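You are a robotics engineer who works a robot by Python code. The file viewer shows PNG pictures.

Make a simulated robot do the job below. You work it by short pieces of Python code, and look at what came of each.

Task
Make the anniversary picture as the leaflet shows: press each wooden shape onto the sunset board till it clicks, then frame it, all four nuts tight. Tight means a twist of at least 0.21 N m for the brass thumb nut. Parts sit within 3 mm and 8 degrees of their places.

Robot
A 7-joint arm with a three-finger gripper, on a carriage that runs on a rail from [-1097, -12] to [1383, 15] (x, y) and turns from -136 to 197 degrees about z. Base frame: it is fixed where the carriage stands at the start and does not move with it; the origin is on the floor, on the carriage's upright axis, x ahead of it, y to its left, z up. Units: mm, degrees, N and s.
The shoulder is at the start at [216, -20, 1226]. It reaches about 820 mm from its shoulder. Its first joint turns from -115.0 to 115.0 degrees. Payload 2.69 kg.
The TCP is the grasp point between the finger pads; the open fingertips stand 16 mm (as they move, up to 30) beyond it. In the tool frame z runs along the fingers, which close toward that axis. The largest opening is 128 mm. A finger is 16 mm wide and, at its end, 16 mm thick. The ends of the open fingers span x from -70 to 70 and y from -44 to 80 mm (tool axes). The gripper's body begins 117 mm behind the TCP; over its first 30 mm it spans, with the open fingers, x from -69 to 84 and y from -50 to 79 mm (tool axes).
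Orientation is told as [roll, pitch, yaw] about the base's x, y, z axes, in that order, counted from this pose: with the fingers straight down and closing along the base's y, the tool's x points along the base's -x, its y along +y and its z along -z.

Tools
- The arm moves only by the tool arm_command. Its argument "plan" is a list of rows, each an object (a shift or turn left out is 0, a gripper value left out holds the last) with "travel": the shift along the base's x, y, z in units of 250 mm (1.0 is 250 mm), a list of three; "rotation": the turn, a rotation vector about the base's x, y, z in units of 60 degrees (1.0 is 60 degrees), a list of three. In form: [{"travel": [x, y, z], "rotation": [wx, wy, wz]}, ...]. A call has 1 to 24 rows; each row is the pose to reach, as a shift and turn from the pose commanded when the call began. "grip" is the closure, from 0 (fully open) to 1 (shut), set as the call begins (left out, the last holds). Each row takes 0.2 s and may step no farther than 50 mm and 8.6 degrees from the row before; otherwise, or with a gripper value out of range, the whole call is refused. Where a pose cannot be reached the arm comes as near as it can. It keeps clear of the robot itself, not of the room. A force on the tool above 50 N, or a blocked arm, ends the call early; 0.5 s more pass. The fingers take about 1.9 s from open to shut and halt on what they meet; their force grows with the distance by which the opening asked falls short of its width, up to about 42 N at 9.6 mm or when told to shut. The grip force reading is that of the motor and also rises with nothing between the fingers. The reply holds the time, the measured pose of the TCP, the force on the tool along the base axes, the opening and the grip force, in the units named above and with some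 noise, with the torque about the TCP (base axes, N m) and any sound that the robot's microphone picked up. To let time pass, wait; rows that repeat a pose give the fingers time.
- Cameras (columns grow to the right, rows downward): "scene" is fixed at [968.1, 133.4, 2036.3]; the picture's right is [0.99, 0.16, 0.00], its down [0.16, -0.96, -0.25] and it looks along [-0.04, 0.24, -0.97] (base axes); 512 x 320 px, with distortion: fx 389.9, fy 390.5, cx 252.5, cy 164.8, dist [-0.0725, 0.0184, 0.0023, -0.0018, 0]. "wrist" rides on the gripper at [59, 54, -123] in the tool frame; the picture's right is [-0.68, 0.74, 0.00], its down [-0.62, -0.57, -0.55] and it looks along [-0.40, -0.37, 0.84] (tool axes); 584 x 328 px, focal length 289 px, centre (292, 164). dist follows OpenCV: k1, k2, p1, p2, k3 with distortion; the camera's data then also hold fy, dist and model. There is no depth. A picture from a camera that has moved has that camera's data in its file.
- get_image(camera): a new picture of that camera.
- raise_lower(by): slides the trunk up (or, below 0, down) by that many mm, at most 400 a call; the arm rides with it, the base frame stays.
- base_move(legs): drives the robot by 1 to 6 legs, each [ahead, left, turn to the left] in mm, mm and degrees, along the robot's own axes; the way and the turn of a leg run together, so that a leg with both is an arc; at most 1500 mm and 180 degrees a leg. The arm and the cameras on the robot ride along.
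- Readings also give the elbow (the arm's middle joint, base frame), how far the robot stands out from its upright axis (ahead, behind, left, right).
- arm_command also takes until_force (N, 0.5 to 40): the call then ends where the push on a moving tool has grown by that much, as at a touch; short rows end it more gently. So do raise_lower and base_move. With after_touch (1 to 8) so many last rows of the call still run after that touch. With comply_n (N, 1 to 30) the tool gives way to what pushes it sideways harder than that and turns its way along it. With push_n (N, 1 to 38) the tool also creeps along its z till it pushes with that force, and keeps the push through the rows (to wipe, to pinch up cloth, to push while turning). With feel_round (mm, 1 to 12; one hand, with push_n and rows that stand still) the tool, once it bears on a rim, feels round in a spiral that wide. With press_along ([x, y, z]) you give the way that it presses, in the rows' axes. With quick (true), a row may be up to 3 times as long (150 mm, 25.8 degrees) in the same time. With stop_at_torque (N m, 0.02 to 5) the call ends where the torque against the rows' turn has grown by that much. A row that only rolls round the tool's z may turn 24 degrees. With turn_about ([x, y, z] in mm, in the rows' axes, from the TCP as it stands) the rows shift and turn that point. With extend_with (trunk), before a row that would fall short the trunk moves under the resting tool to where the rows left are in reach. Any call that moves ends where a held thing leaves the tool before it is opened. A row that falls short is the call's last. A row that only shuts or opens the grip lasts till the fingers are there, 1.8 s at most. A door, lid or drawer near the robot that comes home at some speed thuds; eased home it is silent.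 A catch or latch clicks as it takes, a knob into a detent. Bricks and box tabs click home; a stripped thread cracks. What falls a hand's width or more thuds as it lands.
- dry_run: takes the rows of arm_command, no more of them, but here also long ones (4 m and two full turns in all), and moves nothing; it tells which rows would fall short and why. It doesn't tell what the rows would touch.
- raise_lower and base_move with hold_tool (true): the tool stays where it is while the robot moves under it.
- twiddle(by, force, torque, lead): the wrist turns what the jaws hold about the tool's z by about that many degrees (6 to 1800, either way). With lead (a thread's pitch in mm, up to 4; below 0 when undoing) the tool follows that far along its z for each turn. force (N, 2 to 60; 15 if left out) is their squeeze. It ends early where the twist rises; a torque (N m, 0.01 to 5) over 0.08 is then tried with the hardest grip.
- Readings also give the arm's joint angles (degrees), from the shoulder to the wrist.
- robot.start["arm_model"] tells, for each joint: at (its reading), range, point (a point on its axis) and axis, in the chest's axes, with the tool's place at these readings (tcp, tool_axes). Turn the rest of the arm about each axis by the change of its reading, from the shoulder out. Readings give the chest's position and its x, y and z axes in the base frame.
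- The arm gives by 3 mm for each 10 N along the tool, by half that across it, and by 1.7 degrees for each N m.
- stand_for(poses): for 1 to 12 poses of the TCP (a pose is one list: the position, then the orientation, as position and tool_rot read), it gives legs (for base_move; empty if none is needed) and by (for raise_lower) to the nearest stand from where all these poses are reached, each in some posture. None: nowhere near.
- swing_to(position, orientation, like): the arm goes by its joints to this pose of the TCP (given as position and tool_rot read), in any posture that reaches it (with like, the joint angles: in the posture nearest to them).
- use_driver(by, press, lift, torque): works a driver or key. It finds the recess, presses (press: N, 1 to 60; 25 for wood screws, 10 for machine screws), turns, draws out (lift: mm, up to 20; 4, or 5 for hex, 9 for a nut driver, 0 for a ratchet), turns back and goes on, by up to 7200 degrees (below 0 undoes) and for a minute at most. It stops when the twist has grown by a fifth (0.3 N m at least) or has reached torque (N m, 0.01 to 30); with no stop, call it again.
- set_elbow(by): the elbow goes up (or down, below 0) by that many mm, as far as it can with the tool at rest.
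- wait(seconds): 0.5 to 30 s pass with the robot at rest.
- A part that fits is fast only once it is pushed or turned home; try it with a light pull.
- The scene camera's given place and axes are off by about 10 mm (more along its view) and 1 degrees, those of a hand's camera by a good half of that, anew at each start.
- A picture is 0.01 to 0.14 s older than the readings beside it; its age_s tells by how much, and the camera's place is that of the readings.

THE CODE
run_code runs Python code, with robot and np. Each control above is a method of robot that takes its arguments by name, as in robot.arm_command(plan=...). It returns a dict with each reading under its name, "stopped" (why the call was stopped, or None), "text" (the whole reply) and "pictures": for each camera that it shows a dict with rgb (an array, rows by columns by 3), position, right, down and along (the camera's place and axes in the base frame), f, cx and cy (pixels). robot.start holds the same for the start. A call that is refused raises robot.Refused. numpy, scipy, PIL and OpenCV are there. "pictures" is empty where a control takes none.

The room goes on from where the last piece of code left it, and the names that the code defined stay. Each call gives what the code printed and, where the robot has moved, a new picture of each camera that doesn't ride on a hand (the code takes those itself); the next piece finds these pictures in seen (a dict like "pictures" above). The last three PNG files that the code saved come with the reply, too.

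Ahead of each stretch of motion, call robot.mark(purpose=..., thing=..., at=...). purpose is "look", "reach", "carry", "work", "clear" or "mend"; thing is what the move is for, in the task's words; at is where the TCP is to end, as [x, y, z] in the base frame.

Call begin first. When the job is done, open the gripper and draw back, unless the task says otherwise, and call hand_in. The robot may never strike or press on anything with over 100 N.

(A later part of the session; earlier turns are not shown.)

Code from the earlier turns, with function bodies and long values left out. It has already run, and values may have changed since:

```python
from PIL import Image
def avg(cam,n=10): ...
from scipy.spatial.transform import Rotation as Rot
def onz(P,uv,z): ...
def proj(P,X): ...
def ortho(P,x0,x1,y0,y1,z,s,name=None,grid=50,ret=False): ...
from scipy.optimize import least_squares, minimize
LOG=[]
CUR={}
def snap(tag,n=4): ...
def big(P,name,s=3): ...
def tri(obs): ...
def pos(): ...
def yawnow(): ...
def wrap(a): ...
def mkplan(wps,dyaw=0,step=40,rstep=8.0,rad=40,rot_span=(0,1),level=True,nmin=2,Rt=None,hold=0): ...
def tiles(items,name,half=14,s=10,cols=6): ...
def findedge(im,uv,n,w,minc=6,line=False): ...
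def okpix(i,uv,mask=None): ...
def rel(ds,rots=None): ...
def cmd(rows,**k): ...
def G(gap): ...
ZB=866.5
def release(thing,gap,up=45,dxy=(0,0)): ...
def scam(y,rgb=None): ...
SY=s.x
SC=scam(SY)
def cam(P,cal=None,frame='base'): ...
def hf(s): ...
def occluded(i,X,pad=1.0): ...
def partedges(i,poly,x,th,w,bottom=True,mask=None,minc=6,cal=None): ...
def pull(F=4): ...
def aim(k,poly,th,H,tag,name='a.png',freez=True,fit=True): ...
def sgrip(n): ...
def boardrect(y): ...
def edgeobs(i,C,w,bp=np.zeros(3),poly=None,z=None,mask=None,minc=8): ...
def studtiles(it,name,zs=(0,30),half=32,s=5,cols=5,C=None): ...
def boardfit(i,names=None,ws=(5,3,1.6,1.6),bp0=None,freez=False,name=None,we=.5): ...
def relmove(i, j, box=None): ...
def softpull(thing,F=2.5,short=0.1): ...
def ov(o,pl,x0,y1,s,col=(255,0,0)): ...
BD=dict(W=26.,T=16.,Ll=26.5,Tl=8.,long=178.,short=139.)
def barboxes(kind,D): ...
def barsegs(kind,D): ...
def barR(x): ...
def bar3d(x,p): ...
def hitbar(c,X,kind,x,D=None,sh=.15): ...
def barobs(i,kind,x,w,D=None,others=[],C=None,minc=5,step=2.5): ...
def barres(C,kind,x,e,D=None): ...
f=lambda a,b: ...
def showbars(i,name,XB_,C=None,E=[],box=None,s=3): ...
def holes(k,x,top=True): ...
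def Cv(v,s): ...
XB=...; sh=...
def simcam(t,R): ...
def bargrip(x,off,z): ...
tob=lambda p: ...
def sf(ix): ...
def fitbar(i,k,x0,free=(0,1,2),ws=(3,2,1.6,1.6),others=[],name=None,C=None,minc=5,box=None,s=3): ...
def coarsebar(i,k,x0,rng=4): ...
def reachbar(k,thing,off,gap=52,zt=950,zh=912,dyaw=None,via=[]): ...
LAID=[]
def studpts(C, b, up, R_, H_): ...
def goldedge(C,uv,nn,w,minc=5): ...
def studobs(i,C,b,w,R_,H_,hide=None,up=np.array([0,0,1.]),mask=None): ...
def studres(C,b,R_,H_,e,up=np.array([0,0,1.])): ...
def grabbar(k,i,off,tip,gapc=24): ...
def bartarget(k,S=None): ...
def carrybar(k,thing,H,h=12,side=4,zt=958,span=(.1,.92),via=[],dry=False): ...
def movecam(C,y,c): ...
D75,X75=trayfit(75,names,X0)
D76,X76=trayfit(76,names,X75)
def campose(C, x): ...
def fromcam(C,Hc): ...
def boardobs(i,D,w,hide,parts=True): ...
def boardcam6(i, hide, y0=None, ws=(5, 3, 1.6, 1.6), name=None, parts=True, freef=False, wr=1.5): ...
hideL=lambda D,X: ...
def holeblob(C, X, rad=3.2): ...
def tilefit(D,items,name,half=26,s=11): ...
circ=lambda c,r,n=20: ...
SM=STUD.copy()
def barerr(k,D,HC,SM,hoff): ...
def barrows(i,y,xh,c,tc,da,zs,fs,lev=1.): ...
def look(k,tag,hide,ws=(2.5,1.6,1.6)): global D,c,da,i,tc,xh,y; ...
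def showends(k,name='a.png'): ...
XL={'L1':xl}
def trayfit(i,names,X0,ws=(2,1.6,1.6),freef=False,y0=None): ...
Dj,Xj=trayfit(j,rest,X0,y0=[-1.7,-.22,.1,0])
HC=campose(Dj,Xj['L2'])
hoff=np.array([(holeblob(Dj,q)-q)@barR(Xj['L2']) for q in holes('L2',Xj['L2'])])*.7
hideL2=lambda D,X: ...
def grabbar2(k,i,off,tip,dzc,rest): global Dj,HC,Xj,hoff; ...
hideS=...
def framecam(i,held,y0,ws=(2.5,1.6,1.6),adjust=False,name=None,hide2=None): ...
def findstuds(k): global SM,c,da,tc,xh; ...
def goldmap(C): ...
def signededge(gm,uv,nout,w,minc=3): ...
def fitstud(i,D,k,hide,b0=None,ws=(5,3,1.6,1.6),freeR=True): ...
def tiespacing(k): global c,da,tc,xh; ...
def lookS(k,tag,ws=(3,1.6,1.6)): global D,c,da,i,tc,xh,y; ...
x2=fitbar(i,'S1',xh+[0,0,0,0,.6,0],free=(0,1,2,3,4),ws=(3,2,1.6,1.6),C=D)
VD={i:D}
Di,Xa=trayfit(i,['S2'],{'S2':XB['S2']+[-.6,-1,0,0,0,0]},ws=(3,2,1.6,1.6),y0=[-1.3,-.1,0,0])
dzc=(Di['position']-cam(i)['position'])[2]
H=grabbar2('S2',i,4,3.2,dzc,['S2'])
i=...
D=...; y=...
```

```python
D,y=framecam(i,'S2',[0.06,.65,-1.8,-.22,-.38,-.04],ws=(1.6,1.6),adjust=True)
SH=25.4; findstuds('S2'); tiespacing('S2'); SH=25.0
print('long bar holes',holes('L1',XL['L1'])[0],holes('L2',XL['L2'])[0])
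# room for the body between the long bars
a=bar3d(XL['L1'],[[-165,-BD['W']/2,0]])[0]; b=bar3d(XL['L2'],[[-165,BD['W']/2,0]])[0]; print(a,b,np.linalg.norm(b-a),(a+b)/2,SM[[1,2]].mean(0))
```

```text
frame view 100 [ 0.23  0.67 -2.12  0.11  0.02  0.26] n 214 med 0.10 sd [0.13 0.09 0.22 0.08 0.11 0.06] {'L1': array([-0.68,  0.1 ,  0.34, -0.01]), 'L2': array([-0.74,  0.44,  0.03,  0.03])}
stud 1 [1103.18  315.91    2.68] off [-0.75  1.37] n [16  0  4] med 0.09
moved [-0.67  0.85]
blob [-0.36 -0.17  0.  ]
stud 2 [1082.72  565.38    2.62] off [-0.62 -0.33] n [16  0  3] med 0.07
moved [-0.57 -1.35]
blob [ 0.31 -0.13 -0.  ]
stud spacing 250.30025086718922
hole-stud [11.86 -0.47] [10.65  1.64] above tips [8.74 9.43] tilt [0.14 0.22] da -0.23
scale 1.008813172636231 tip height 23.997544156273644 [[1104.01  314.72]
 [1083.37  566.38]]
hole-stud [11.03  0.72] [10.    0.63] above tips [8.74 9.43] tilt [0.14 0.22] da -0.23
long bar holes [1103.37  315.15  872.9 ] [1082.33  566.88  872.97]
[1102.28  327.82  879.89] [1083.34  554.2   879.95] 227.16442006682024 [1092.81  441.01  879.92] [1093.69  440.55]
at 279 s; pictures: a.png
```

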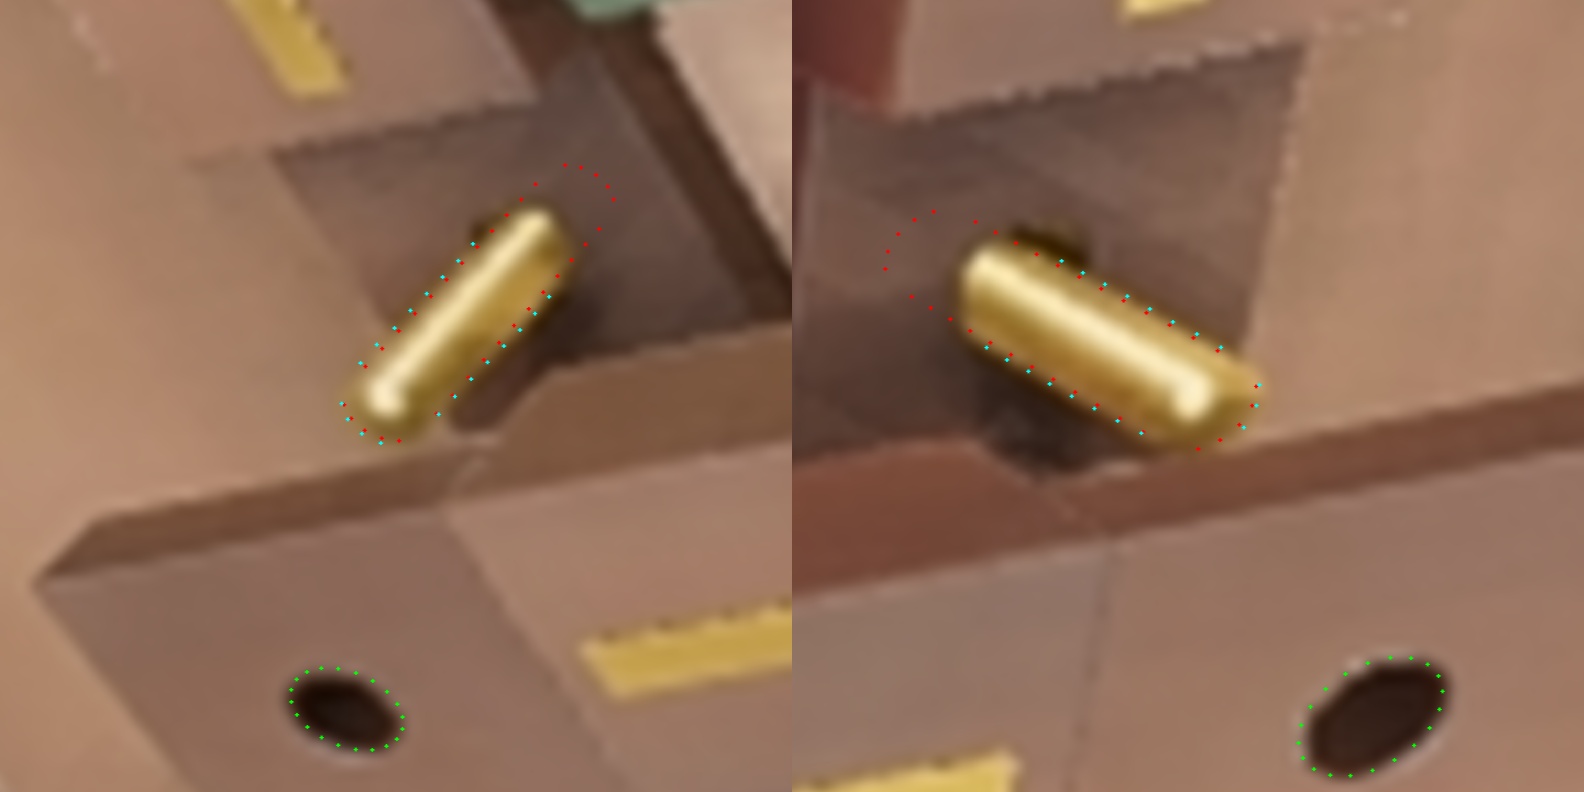

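```python
SM[[1,2]]+=[0,.15]; xh,c,tc,da=barerr('S2',D,HC,SM,hoff)
dz=c[2]-(ZB+SH+2.6)
r=cmd(barrows(i,y,xh,c,tc,da,[-dz*.15,-dz*.5,-dz*.85,-dz,-dz],[.45,.9,1,1,1])); lookS('S2','S2 close',ws=(3,2,1.6,1.6)); showbars(i,'a.png',{**{q:XL[q] for q in ('L1','L2')},'S2':xh},C=D)
```

```text
hole-stud [11.03  0.57] [10.    0.48] above tips [9.14 9.83] tilt [0.14 0.22] da -0.23
t=280.5 pos [1085.1, 443.4, 923.3] rot [-0.1, 0.0, 34.7] F [-0.3, 0.2, -0.6] M [0.0, 0.0, -0.02] gap 37.5 gf 41.6 q [48.8, -82.3, 45.4, 120.2, -4.2, 16.8, 85.3]  
   >> joints allow a turn about the tool's z of: [90.0, -260.0]
snap 101 S2 close [1006.8  452.3 1046.1] [0. 0. 0.]
frame view 101 [ 0.04  0.89 -1.05  0.09 -0.1   0.19] n 227 med 0.15 sd [0.07 0.05 0.06 0.03 0.07 0.02] 
hole-stud [-0.09 -0.4 ] [-0.75 -0.46] above tips [3.21 3.3 ] tilt [ 0.03 -0.04] da -0.15
at 281 s; pictures: scene, a.png
```

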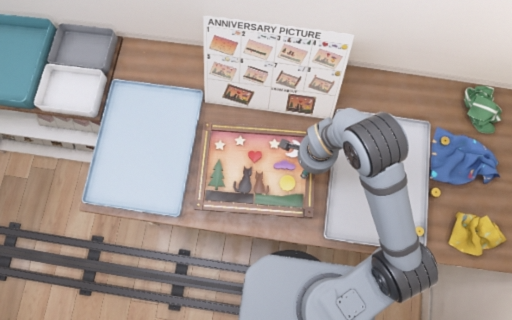

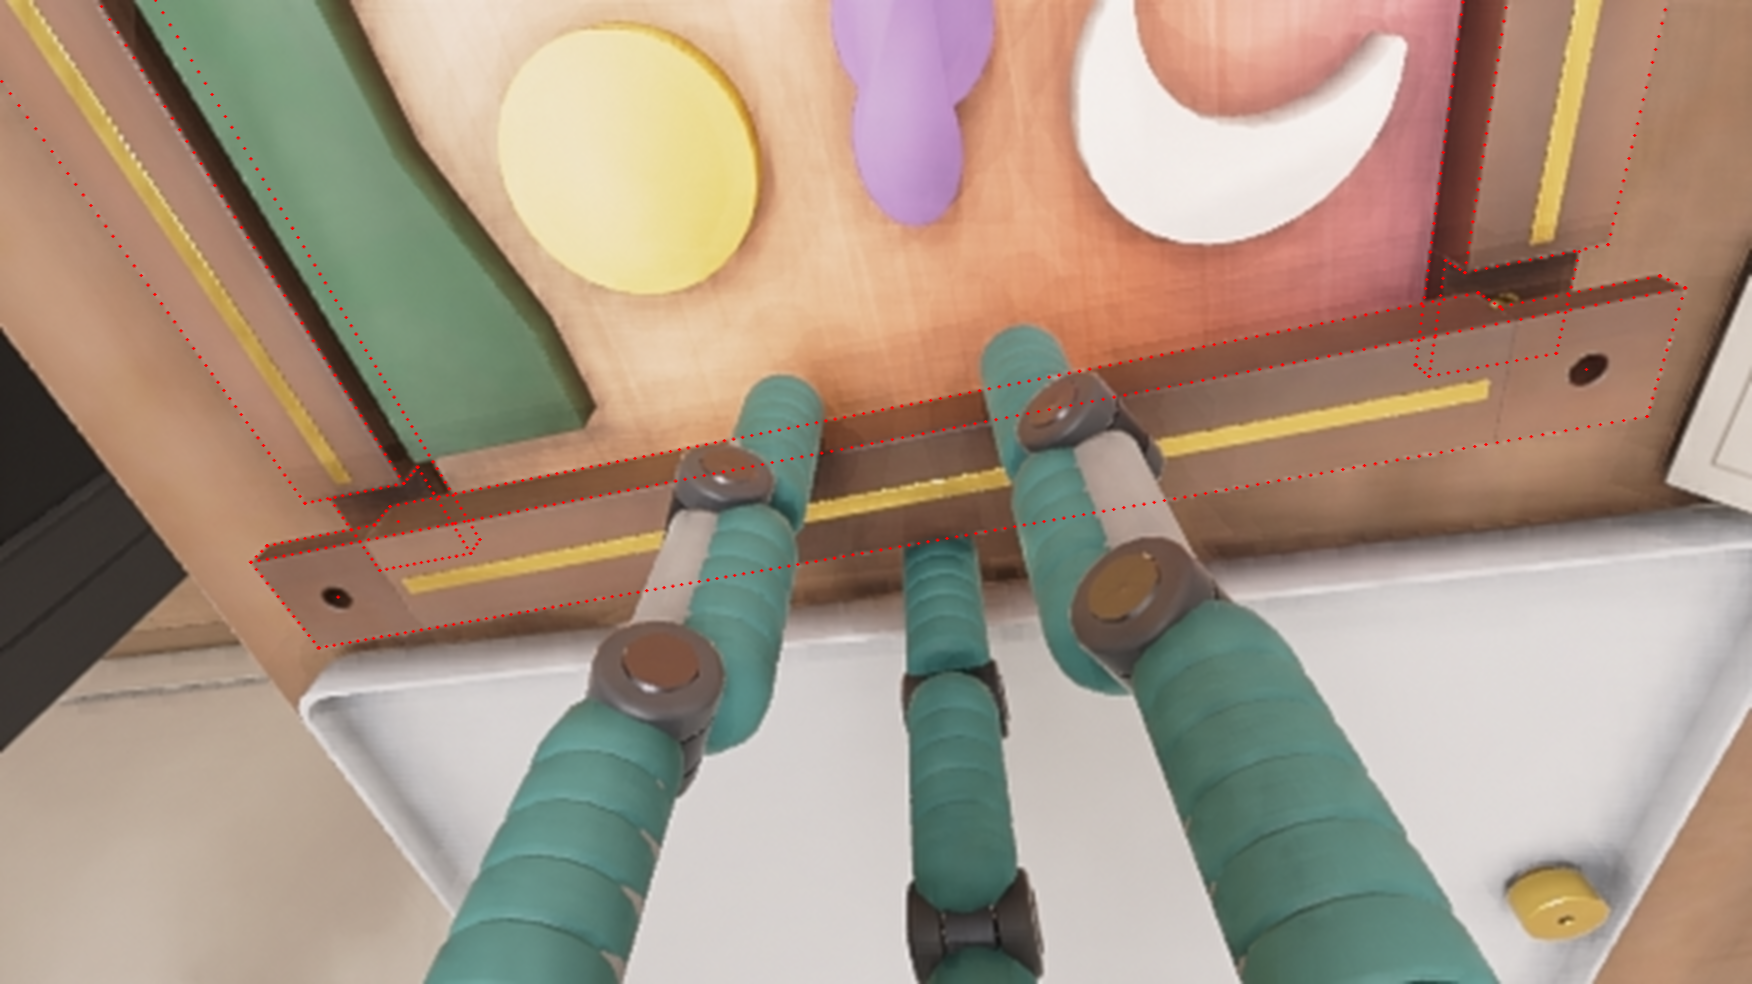

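```python
r=cmd(barrows(i,y,xh,c,tc,da,[-1,-2,-3.5,-5.5,-8,-10.5,-13,-13],[1]*8,lev=0),until_force=3); lookS('S2','S2 entering',ws=(3,2,1.6,1.6)); showends('S2')
```

```text
t=282.4 pos [1086.2, 444.0, 910.4] rot [-0.1, 0.0, 34.7] F [0.1, 0.4, -1.4] M [-0.06, 0.0, 0.03] gap 37.5 gf 41.4 q [48.9, -82.2, 47.9, 119.5, -3.7, 14.8, 85.7]  
   >> joints allow a turn about the tool's z of: [90.0, -360.0]
snap 102 S2 entering [1006.5  452.3 1034.3] [0. 0. 0.]
frame view 102 [-0.13  1.3  -1.25  0.08  0.01  0.17] n 220 med 0.16 sd [0.06 0.04 0.06 0.03 0.06 0.03] 
hole-stud [0.1  0.41] [-0.48  0.36] above tips [-9.41 -9.16] tilt [0.05 0.05] da -0.13
at 282 s; pictures: scene, a.png
```

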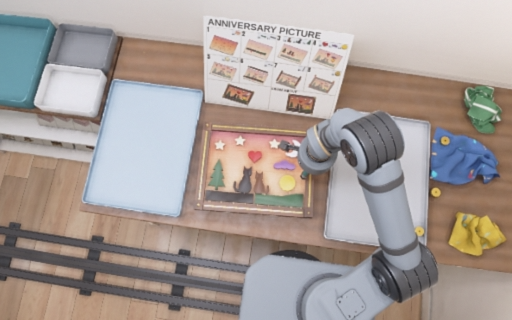

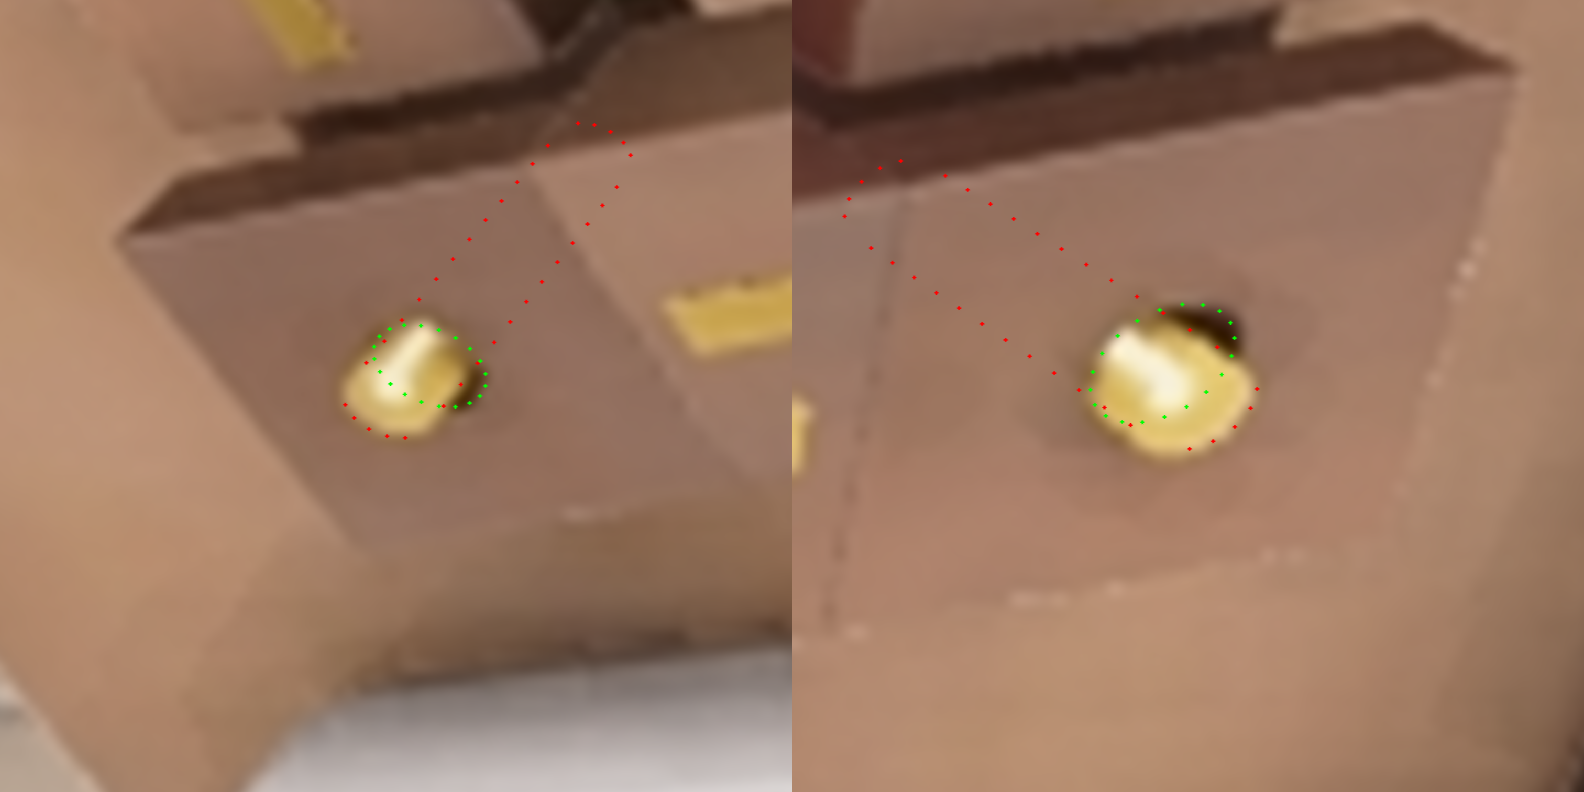

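```python
r=cmd(rel([[0.1,-.6,z] for z in (-2,-4.5,-7,-9,-11,-11)]),until_force=5)
lookS('S2','S2 down',ws=(3,2,1.6,1.6)); x2=fitbar(i,'S2',xh,free=(0,1,2,3,4),ws=(3,2,1.6,1.6),C=D); print('top above board',x2[3]-ZB,holes('S2',x2)[:,2]-ZB); showends('S2')
```

```text
t=284.2 pos [1086.0, 443.5, 901.6] rot [0.0, 0.0, 34.7] F [-0.3, 0.3, 0.8] M [0.1, -0.03, 0.0] gap 37.5 gf 41.2 q [49.0, -82.4, 49.4, 119.2, -3.5, 13.2, 86.4] STOP stopped in row 6: the force on the tool changed by as much as was asked; the commanded pose now lies on the row's line, as far along as the tool got
   >> joints allow a turn about the tool's z of: [90.0, -360.0]
   >> stopped in row 6: the force on the tool changed by as much as was asked; the commanded pose now lies on the row's line, as far along as the tool got
snap 103 S2 down [1006.8  452.6 1027.7] [0. 0. 0.]
frame view 103 [-0.13  1.02 -1.97  0.04 -0.04  0.21] n 212 med 0.17 sd [0.07 0.05 0.07 0.03 0.06 0.04] 
hole-stud [0.17 0.07] [-0.62  0.  ] above tips [-17.91 -17.61] tilt [0.06 0.06] da -0.18
bar S2 [1093.42  439.28   95.25  879.81    0.74    0.06] n 123 med 0.16 sd [0.07 1.01 0.26 0.19 0.44]
top above board 13.312660574250117 [11.69 14.94]
at 284 s; pictures: scene, a.png
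```

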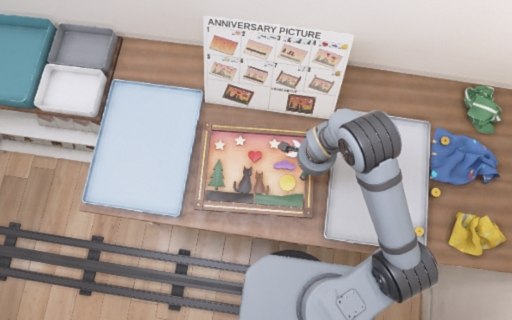

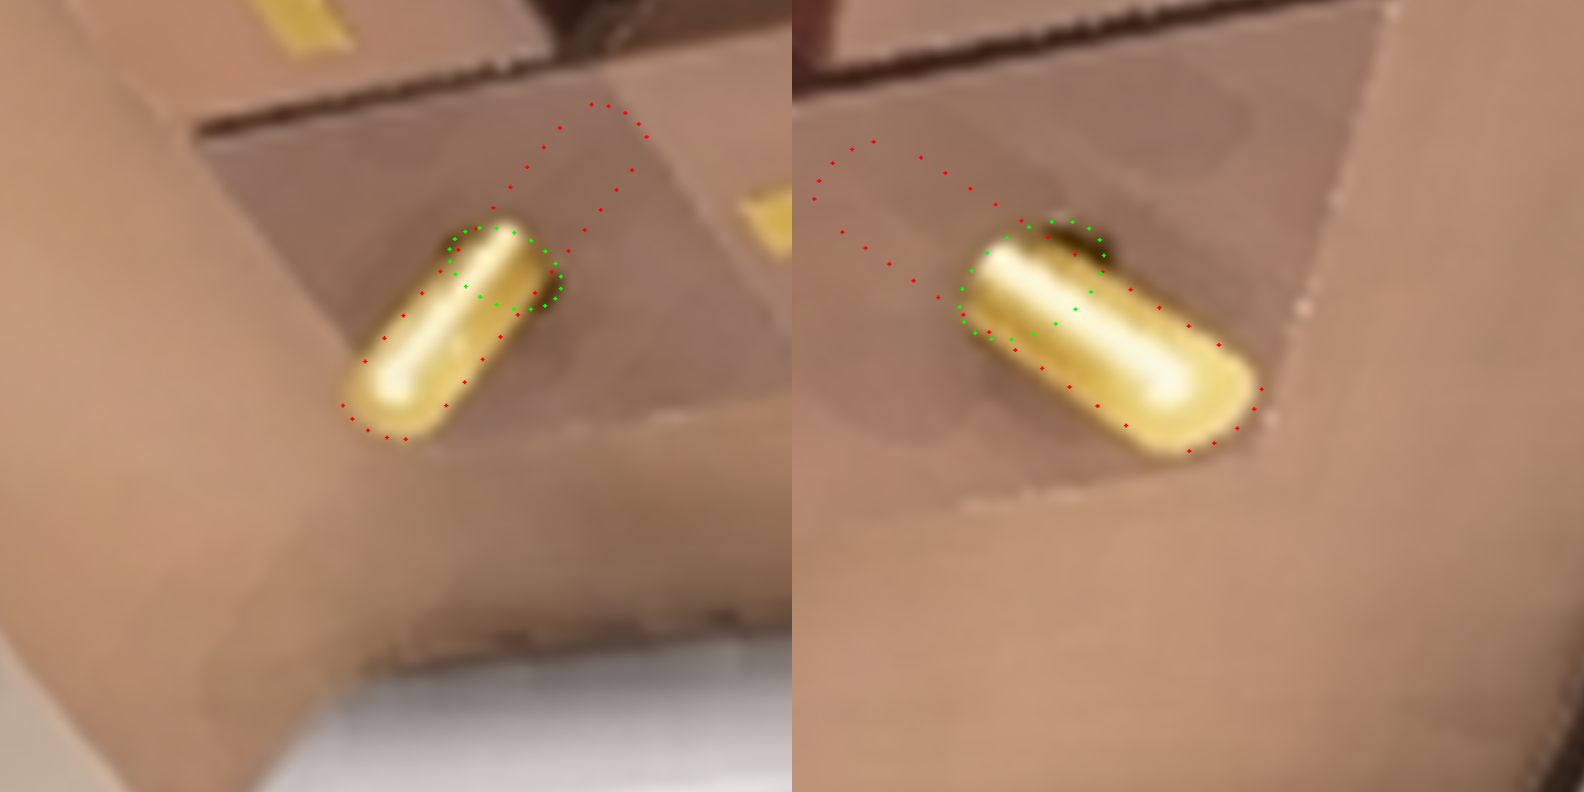

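```python
XL['S2']=np.r_[xh[:3],XL['S1'][3],0,0]; LAID.append('S2')
r=release('short frame bar',44,50)
P=snap('S2 laid',5); i=len(LOG)-1
D,y=framecam(i,None,y,ws=(3,2,1.6,1.6),adjust=True); print({q:XL[q][3]-ZB for q in LAID}); big(P,'b.png',3); VD[i]=D
NUT=dict(N1=np.array([1322.5,645.8]),N2=np.array([1447.,309]),N3=np.array([1493.,438]),N4=np.array([1517.,612]))
it=[]
for v,k in ((75,'N1'),(82,'N1'),(101,'N1'),(104,'N1'),(73,'N2'),(98,'N2'),(99,'N2'),(99,'N3'),(98,'N3'),(98,'N4'),(99,'N4'),(91,'N4')):
    it.append((cam(v),proj(cam(v),np.r_[NUT[k],861])[0],'%d %s'%(v,k)))
tiles(it,'a.png',half=44,s=5,cols=4)
```

```text
t=285.8 pos [1086.3, 443.5, 952.4] rot [0.1, -0.2, 34.6] F [0.7, -0.3, 0.2] M [0.0, 0.01, -0.01] gap 43.6 gf 0.1 q [47.8, -81.2, 39.8, 121.7, -5.5, 21.3, 84.2]  
   >> joints allow a turn about the tool's z of: [90.0, -250.0]
snap 104 S2 laid [1006.8  452.2 1075.7] [0. 0. 0.]
frame view 104 [-0.06  0.68 -1.73  0.16  0.1   0.21] n 371 med 0.13 sd [0.17 0.12 0.21 0.08 0.1  0.06] {'L1': array([-0.37, -0.03,  0.  , -0.01]), 'L2': array([0.05, 0.09, 0.02, 0.05]), 'S2': array([ 0.06,  0.32, -0.22, -0.17])}
{'L1': np.float64(13.380134317884199), 'L2': np.float64(13.49418205855784), 'S1': np.float64(13.433789467957922), 'S2': np.float64(13.267674116573403)}
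at 286 s; pictures: scene, b.png, a.png
```

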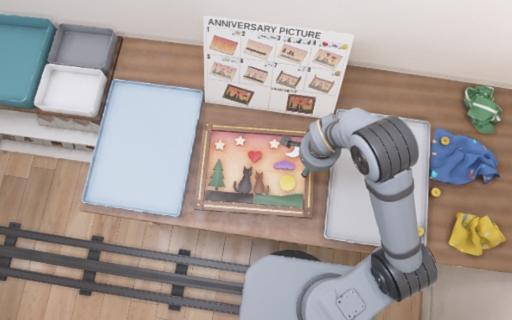

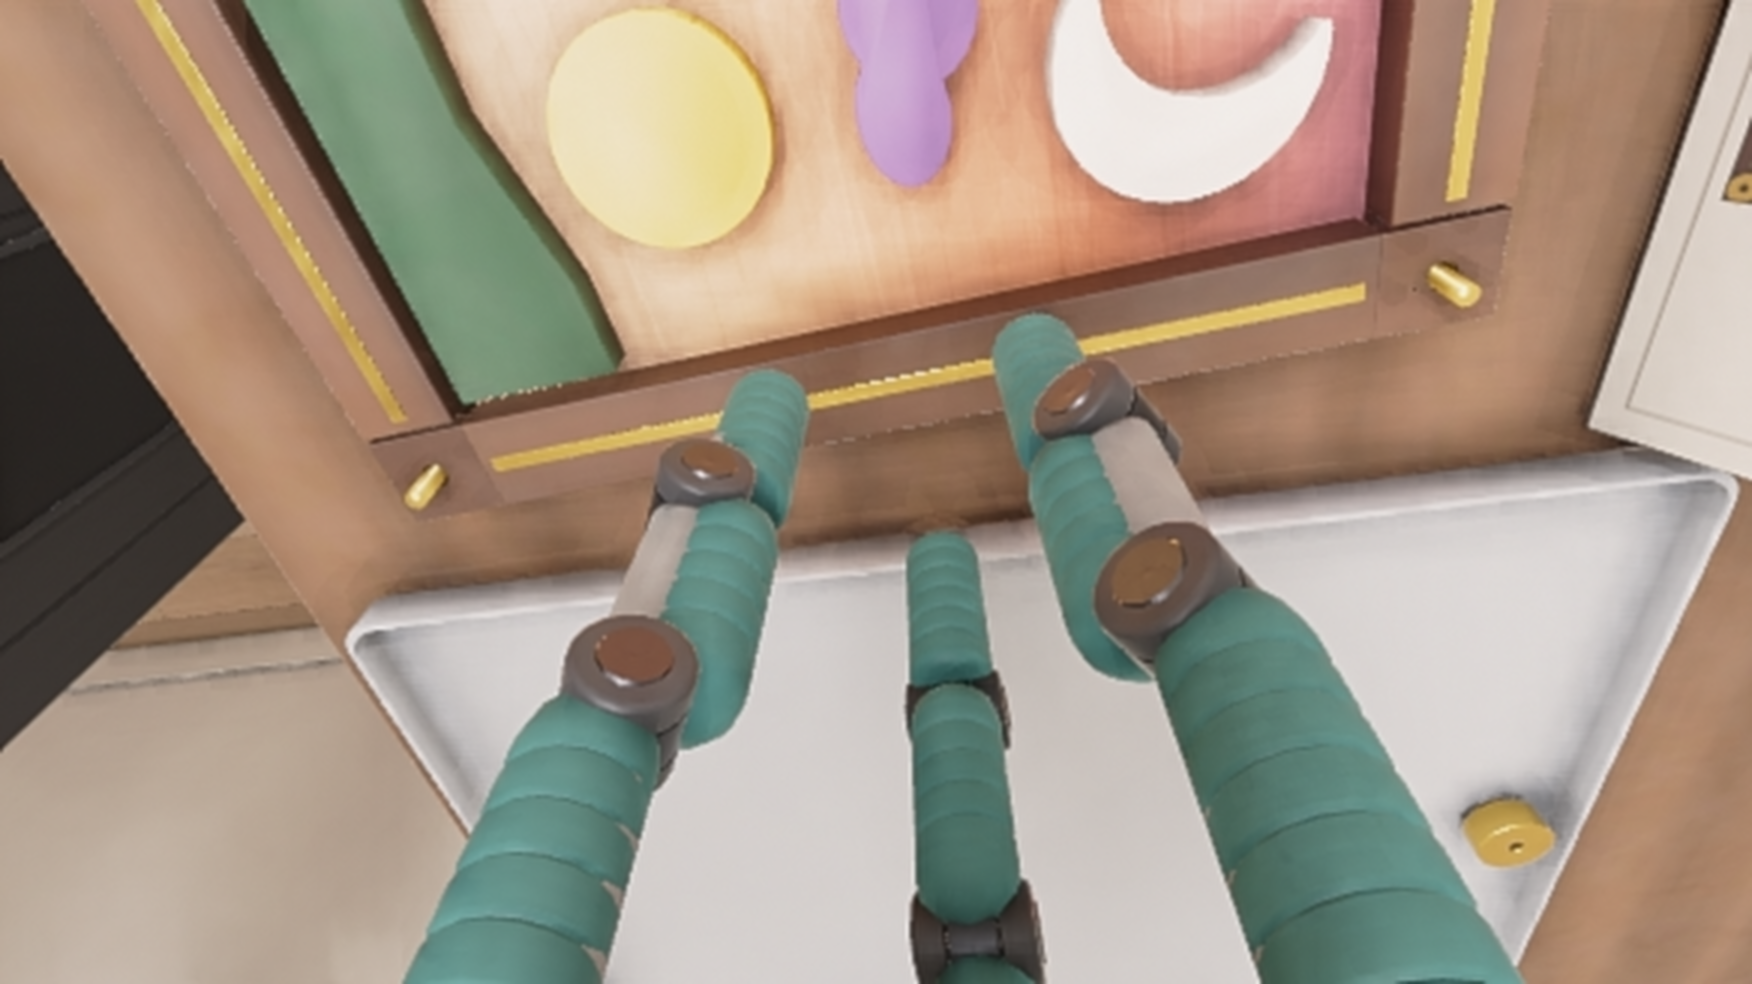

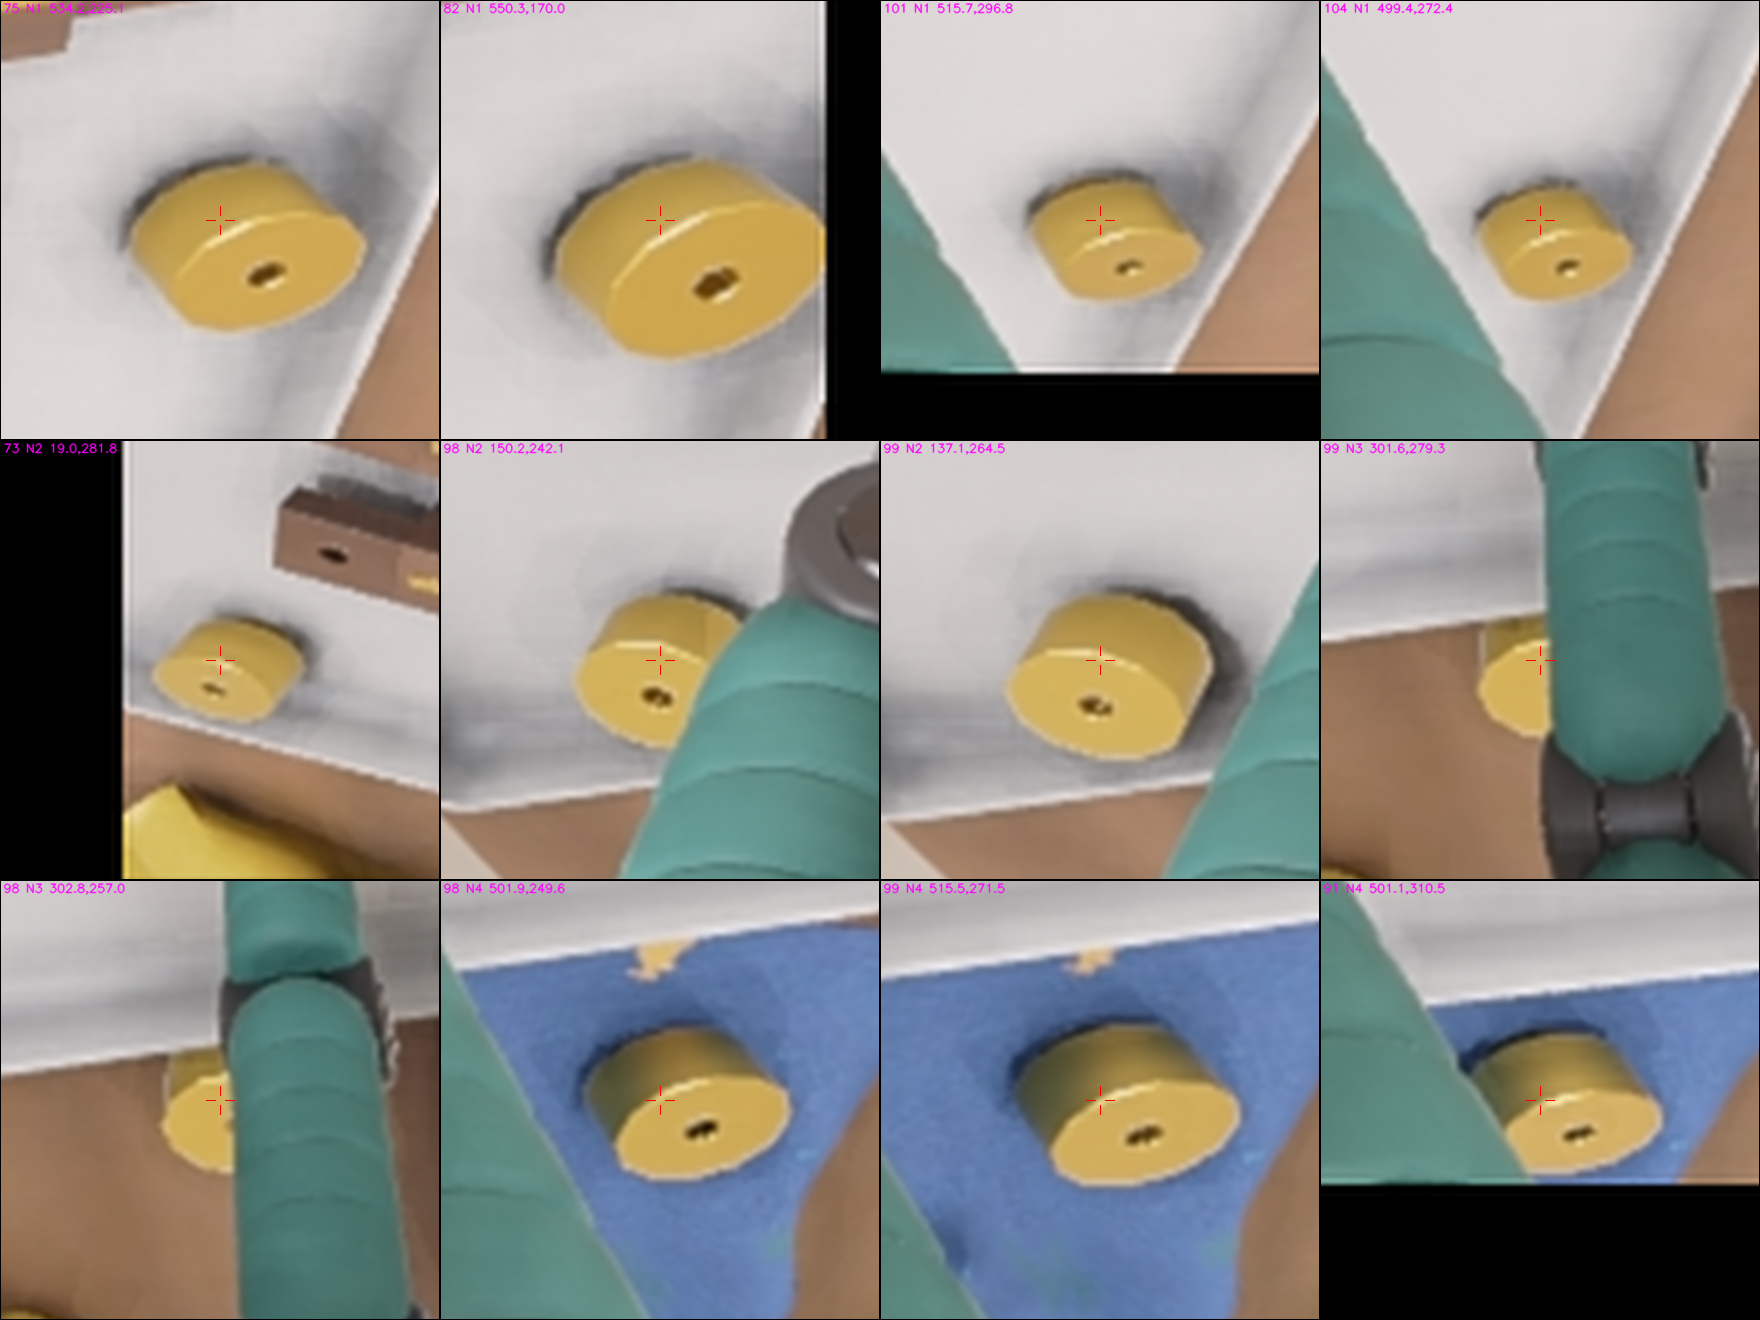

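```python
def nutpts(C,x,R_,T_,n=36):
    # outline of a disc: x = cx,cy,ztop,tx,ty ; returns 3D points and tangents, ids (0 top far arc,1 bottom near arc,2 sides,3 top near arc)
    Rm_=Rot.from_rotvec(np.radians([x[3],x[4],0])).as_matrix(); up=Rm_[:,2]; b=np.array(x[:3]); v=C['position']-b; v=v-up*(v@up); dist=np.linalg.norm(v); v/=dist; s=np.cross(up,v); al=np.arccos(min(R_/dist,.99))
    P=[];Tg=[];ID=[]
    for a in np.linspace(al+.12,2*np.pi-al-.12,22): P.append(b+R_*(v*np.cos(a)+s*np.sin(a))); Tg.append(-v*np.sin(a)+s*np.cos(a)); ID.append(0)
    for a in np.linspace(-al+.12,al-.12,16): P.append(b-up*T_+R_*(v*np.cos(a)+s*np.sin(a))); Tg.append(-v*np.sin(a)+s*np.cos(a)); ID.append(1)
    for sg in (-1,1):
        for z in np.linspace(1.5,T_-1.5,4): P.append(b-up*z+R_*(v*np.cos(al)+sg*s*np.sin(al))); Tg.append(up); ID.append(2)
    return np.array(P),np.array(Tg),np.array(ID),b-up*T_/2
def nutobs(i,C,x,R_,T_,w,occl=True):
    P,Tg,ID,ctr=nutpts(C,x,R_,T_); uv=proj(C,P); tg=proj(C,P+Tg*.5)-uv; nn=np.c_[tg[:,1],-tg[:,0]]; nn/=np.linalg.norm(nn,axis=1,keepdims=True); nn*=np.sign(((uv-proj(C,ctr))*nn).sum(1))[:,None]
    ok=okpix(i,uv); im=C['rgb'].astype(np.float32); gm=(im[...,0]+im[...,1])/2-im[...,2]
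    ii=np.where(ok)[0]
    if not len(ii): return None
    off,good=signededge(gm,uv[ii],nn[ii],w,4); ii=ii[good]; return dict(ii=ii,uv=uv[ii]+nn[ii]*off[good,None],nn=nn[ii],id=ID[ii]) if len(ii) else None
def nutres(C,x,R_,T_,e): return ((proj(C,nutpts(C,x,R_,T_)[0][e['ii']])-e['uv'])*e['nn']).sum(1)
def zcam(v,dz): C=dict(cam(v)); C['position']=C['position']+[0,0,dz]; return C
TV={75:D75,76:D76,82:zcam(82,-1.2),98:Di,99:Dj,91:zcam(91,-1.2),90:zcam(90,-1.3),73:Cv(73,sh[73]),101:zcam(101,-1.1),104:zcam(104,-1.7),100:zcam(100,-1.8),74:zcam(74,-.5)}
hp={('N1',75):(266,274),('N1',82):(715-440,283),('N1',101):(1129-880,267),('N1',104):(1567-1320,267),('N2',73):(213,689-440),('N2',98):(657-440,697-440),('N2',99):(1095-880,706-440),('N4',98):(701-440,1130-880),('N4',99):(1144-880,1134-880),('N4',91):(1578-1320,1133-880)}
NX={}
for k in ('N1','N2','N4'):
    ob=[(TV[v],proj(cam(v),np.r_[NUT[k],861])[0]+(np.array(p)-219.5)/5) for (q,v),p in hp.items() if q==k]; X,e=tri(ob); print(k,X,e); NX[k]=np.r_[X,0,0]
for k,vs in (('N1',(75,82,76,101,104)),('N2',(73,98,99)),('N4',(98,99,91))):
    z=np.r_[NX[k][:3],14.3,11.]
    for w in (4,2.5,1.6,1.6):
        E={v:nutobs(v,TV[v],np.r_[z[:3],0,0],z[3],z[4],w) for v in vs}; vv=[v for v in vs if E[v]]
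        s=least_squares(lambda u:np.r_[np.concatenate([nutres(TV[v],np.r_[u[:2]+u[5+2*n:7+2*n],u[2],0,0],u[3],u[4],E[v]) for n,v in enumerate(vv)]),u[5:]*.8],np.r_[z,np.zeros(2*len(vv))],loss='cauchy',f_scale=.5); z=s.x[:5]
    print(k,z,s.x[5:],np.median(np.abs(s.fun))); NX[k]=np.r_[z[:3],0,0]
```

```text
N1 [1328.65  649.04  867.52] [array([-0.4,  0.3]), array([-0.3, -0.2]), array([0.2, 0.2]), array([ 0.3, -0.3])]
N2 [1449.94  309.87  866.72] [array([-0.1,  0.1]), array([-0.1,  0.5]), array([ 0.2, -0.7])]
N4 [1519.28  615.96  865.32] [array([0. , 0.2]), array([-0.1, -0.3]), array([0.1, 0.1])]
N1 [1329.2   649.41  867.44   13.27   11.46] [-0.62  0.07  0.05  0.21  0.33 -0.32] 0.12922649730467609
N2 [1449.61  309.76  866.9    13.06   11.41] [-0.19  0.33 -0.1   0.05  1.05 -0.54] 0.13135706411112674
code15:47: RuntimeWarning: invalid value encountered in cast
  u=np.clip(np.round(uv).astype(int),0,[583,327]); return ok&~m[u[:,1],u[:,0]]
Traceback (most recent call last):
  File "code162", line 27, in <module>
    s=least_squares(lambda u:np.r_[np.concatenate([nutres(TV[v],np.r_[u[:2]+u[5+2*n:7+2*n],u[2],0,0],u[3],u[4],E[v]) for n,v in enumerate(vv)]),u[5:]*.8],np.r_[z,np.zeros(2*len(vv))],loss='cauchy',f_scale=.5); z=s.x[:5]
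  File "code162", line 27, in <lambda>
    s=least_squares(lambda u:np.r_[np.concatenate([nutres(TV[v],np.r_[u[:2]+u[5+2*n:7+2*n],u[2],0,0],u[3],u[4],E[v]) for n,v in enumerate(vv)]),u[5:]*.8],np.r_[z,np.zeros(2*len(vv))],loss='cauchy',f_scale=.5); z=s.x[:5]
                                   ~~~~~~~~~~~~~~^^^^^^^^^^^^^^^^^^^^^^^^^^^^^^^^^^^^^^^^^^^^^^^^^^^^^^^^^^^^^^^^^^^^^^^^^^^^^^^^^^^^^^^^^^^^^^
ValueError: need at least one array to concatenate
at 286 s; pictures: none, as the robot has not moved
```

```python
NR=13.2; NT=11.4
S=avg('scene',12); SC2=scam(SY,S['rgb'])
def rimline(C,v,a,b,z,w=5):
    # strongest grey/brown edge along a segment; returns points on z
    t=np.linspace(0,1,25)[:,None]; X=np.c_[np.array(a)*(1-t)+np.array(b)*t,np.full(25,z)]; uv=proj(C,X); d=np.r_[np.array(b)-np.array(a),0.]; d/=np.linalg.norm(d); tg=proj(C,X+d)-uv; nn=np.c_[tg[:,1],-tg[:,0]]; nn/=np.linalg.norm(nn,axis=1,keepdims=True)
    ok=okpix(v,uv) if v is not None else np.ones(25,bool)
    if not ok.any(): return None
    off,good,_=findedge(C['rgb'],uv[ok],nn[ok],w,8); return (uv[ok]+nn[ok]*off[:,None])[good]
for nm,a,b,ax,vs in (('back',(1290,669),(1370,670),1,(75,82,101,104,73,74,100)),('right',(1470,275),(1469,350),0,(73,74,98,99,90,91,82))):
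    for v in vs+(None,):
        C=TV[v] if v is not None else SC; uv=rimline(C,v,a,b,868,5 if v is not None else 2.5)
        if uv is None or len(uv)<3: continue
        print(nm,v,len(uv),[np.round(np.median(onz(C,uv,z)[:,ax]),1) for z in (864,868,872,876)],'at',np.round(np.median(onz(C,uv,868)[:,1-ax])))
T_=[]
for v,k in ((75,'N1'),(82,'N1'),(98,'N2'),(99,'N2')):
    c_=NX[k]; raw,o=ortho(TV[v],c_[0]-40,c_[0]+40,c_[1]-40,c_[1]+40,868,5.5,None,10,ret=True); T_.append(o[:440,:440])
Image.fromarray(np.hstack(T_)).save('a.png')
```

```text
back 75 19 [np.float64(674.8), np.float64(670.4), np.float64(666.1), np.float64(661.8)] at 1341.0
back 82 3 [np.float64(675.1), np.float64(670.8), np.float64(666.5), np.float64(662.2)] at 1367.0
back None 25 [np.float64(672.2), np.float64(670.5), np.float64(668.7), np.float64(666.9)] at 1330.0
right 73 18 [np.float64(1478.9), np.float64(1469.9), np.float64(1460.8), np.float64(1451.8)] at 323.0
right 74 17 [np.float64(1478.4), np.float64(1469.4), np.float64(1460.3), np.float64(1451.3)] at 325.0
right 90 9 [np.float64(1476.4), np.float64(1470.4), np.float64(1464.5), np.float64(1458.5)] at 337.0
right 91 3 [np.float64(1476.8), np.float64(1469.9), np.float64(1462.9), np.float64(1455.9)] at 347.0
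right None 25 [np.float64(1473.4), np.float64(1471.7), np.float64(1470.0), np.float64(1468.3)] at 313.0
at 286 s; pictures: a.png
```

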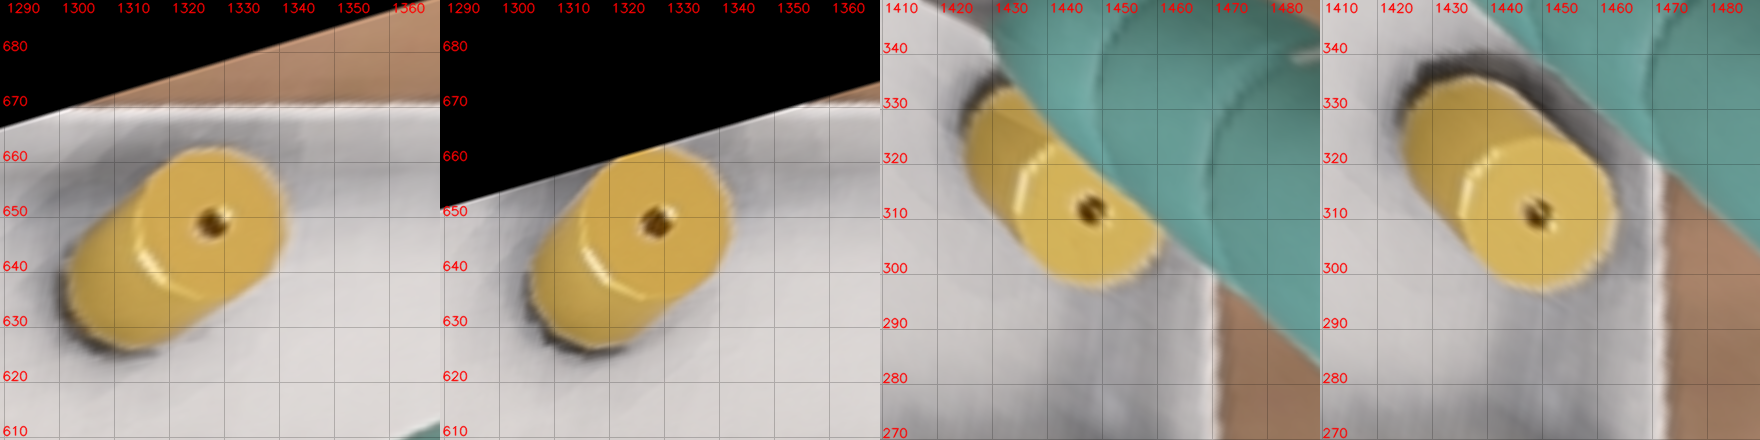

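```python
z=np.r_[1496,440.,862.7]
for w in (5,3,1.6):
    E={v:nutobs(v,TV[v],np.r_[z,0,0],NR,NT,w) for v in (98,99)}
    for v in E: 
        e=E[v]; ok=e['id']!=1
        for u in e: e[u]=e[u][ok]
    s=least_squares(lambda u:np.concatenate([nutres(TV[v],np.r_[u,862.7,0,0],NR,NT,E[v]) for v in E]),z[:2],loss='cauchy',f_scale=1); z[:2]=s.x
print(z); NX['N3']=np.r_[z,0,0]
def fitnut(i,C,x0,free=(0,1),ws=(5,3,1.6,1.6),name=None,ids=(0,1,2)):
    x=np.array(x0,float); free=list(free)
    for w in ws:
        e=nutobs(i,C,x,NR,NT,w); ok=np.isin(e['id'],ids); e={u:e[u][ok] for u in e}
        def res(u): xx=x.copy(); xx[free]=u; return nutres(C,xx,NR,NT,e)
        s=least_squares(res,x[free],loss='cauchy',f_scale=max(.5,w/3)); x[free]=s.x
    hb=holeblobN(C,x[:3]); print('nut',x,'n',np.bincount(e['id'],minlength=3),'med %.2f'%np.median(np.abs(s.fun)),'hole off',(hb-x[:3])[:2])
    if name:
        uv=proj(C,x[:3])[0]; tilefit(C,[(uv,[(proj(C,nutpts(C,x,NR,NT)[0]),(255,0,0)),(e['uv'],(0,255,255)),(proj(C,circ(x[:3],2.6,12)),(0,255,0))])],name,half=55,s=8)
    return x
def holeblobN(C,X):
    s=10; raw,_=ortho(C,X[0]-6,X[0]+6,X[1]-6,X[1]+6,X[2],s,None,0,ret=True); im=raw.astype(float); yy,xx=np.mgrid[:im.shape[0],:im.shape[1]]; px=xx/s-6; py=6-yy/s; rr=np.hypot(px,py)
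    bg=np.median(im[(rr>4.6)&(rr<5.8)],0); wgt=np.clip((np.linalg.norm(im-bg,axis=2)-15)/25,0,1)*(rr<4.6); return X+[(wgt*px).sum()/max(wgt.sum(),1),(wgt*py).sum()/max(wgt.sum(),1),0]
def reachnut(k,yaw,shift=(0,0),gap=37,zt=952,zh=912,dyaw=None,via=[],rstep=8):
    T=NX[k][:2]+shift; p=pos(); dy=wrap(yaw-yawnow()) if dyaw is None else dyaw+wrap(yaw-yawnow()-dyaw)
    u=(T-p[:2])/np.linalg.norm(T-p[:2]); z0=max(zt,p[2]-5)
    rows=mkplan([np.r_[p[:2]+u*12,z0]]+via+[np.r_[T-u*10,zt],np.r_[T,zh]],dy,step=44,rad=45,rot_span=(0,.95),hold=1,rstep=rstep); txt=robot.dry_run(plan=rows[:24])['text']; print('to',T,yaw,dy,len(rows),txt)
    if 'every row' not in txt or len(rows)>24: return None
    robot.mark(purpose='reach',thing='brass thumb nut',at=[T[0],T[1],NX[k][2]+21])
    cmd(rows,grip=G(gap),**(dict(quick=True) if rstep>8.5 else {})); P=snap('above '+k,5); big(P,'b.png',3); return len(LOG)-1
i=reachnut('N3',30.6,zh=908)
if i: Ci=zcam(i,-1.3); NX['N3']=fitnut(i,Ci,NX['N3'],name='a.png'); fitnut(i,Ci,NX['N3'],free=(0,1,2),ws=(1.6,1.6))
```

```text
[1498.55  440.59  862.7 ]
to [1498.55  440.59] 30.6 -4.0 13 every row is in reach
t=288.9 pos [1495.9, 441.4, 907.0] rot [0.0, 0.1, 30.6] F [0.2, 1.0, -0.6] M [-0.03, -0.03, 0.05] gap 36.9 gf 0.0 q [75.0, -43.0, 53.7, 102.0, -7.1, 28.2, 20.7]  
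   >> joints allow a turn about the tool's z of: [150.0, -190.0]
snap 105 above N3 [1419.3  456.6 1031.4] [0. 0. 0.]
nut [1495.85  441.5   862.7     0.      0.  ] n [21 16  6] med 0.68 hole off [-0.19  0.3 ]
nut [1492.59  442.26  868.6     0.      0.  ] n [21 16  5] med 0.22 hole off [ 0.01 -0.  ]
at 289 s; pictures: scene, b.png, a.png
```

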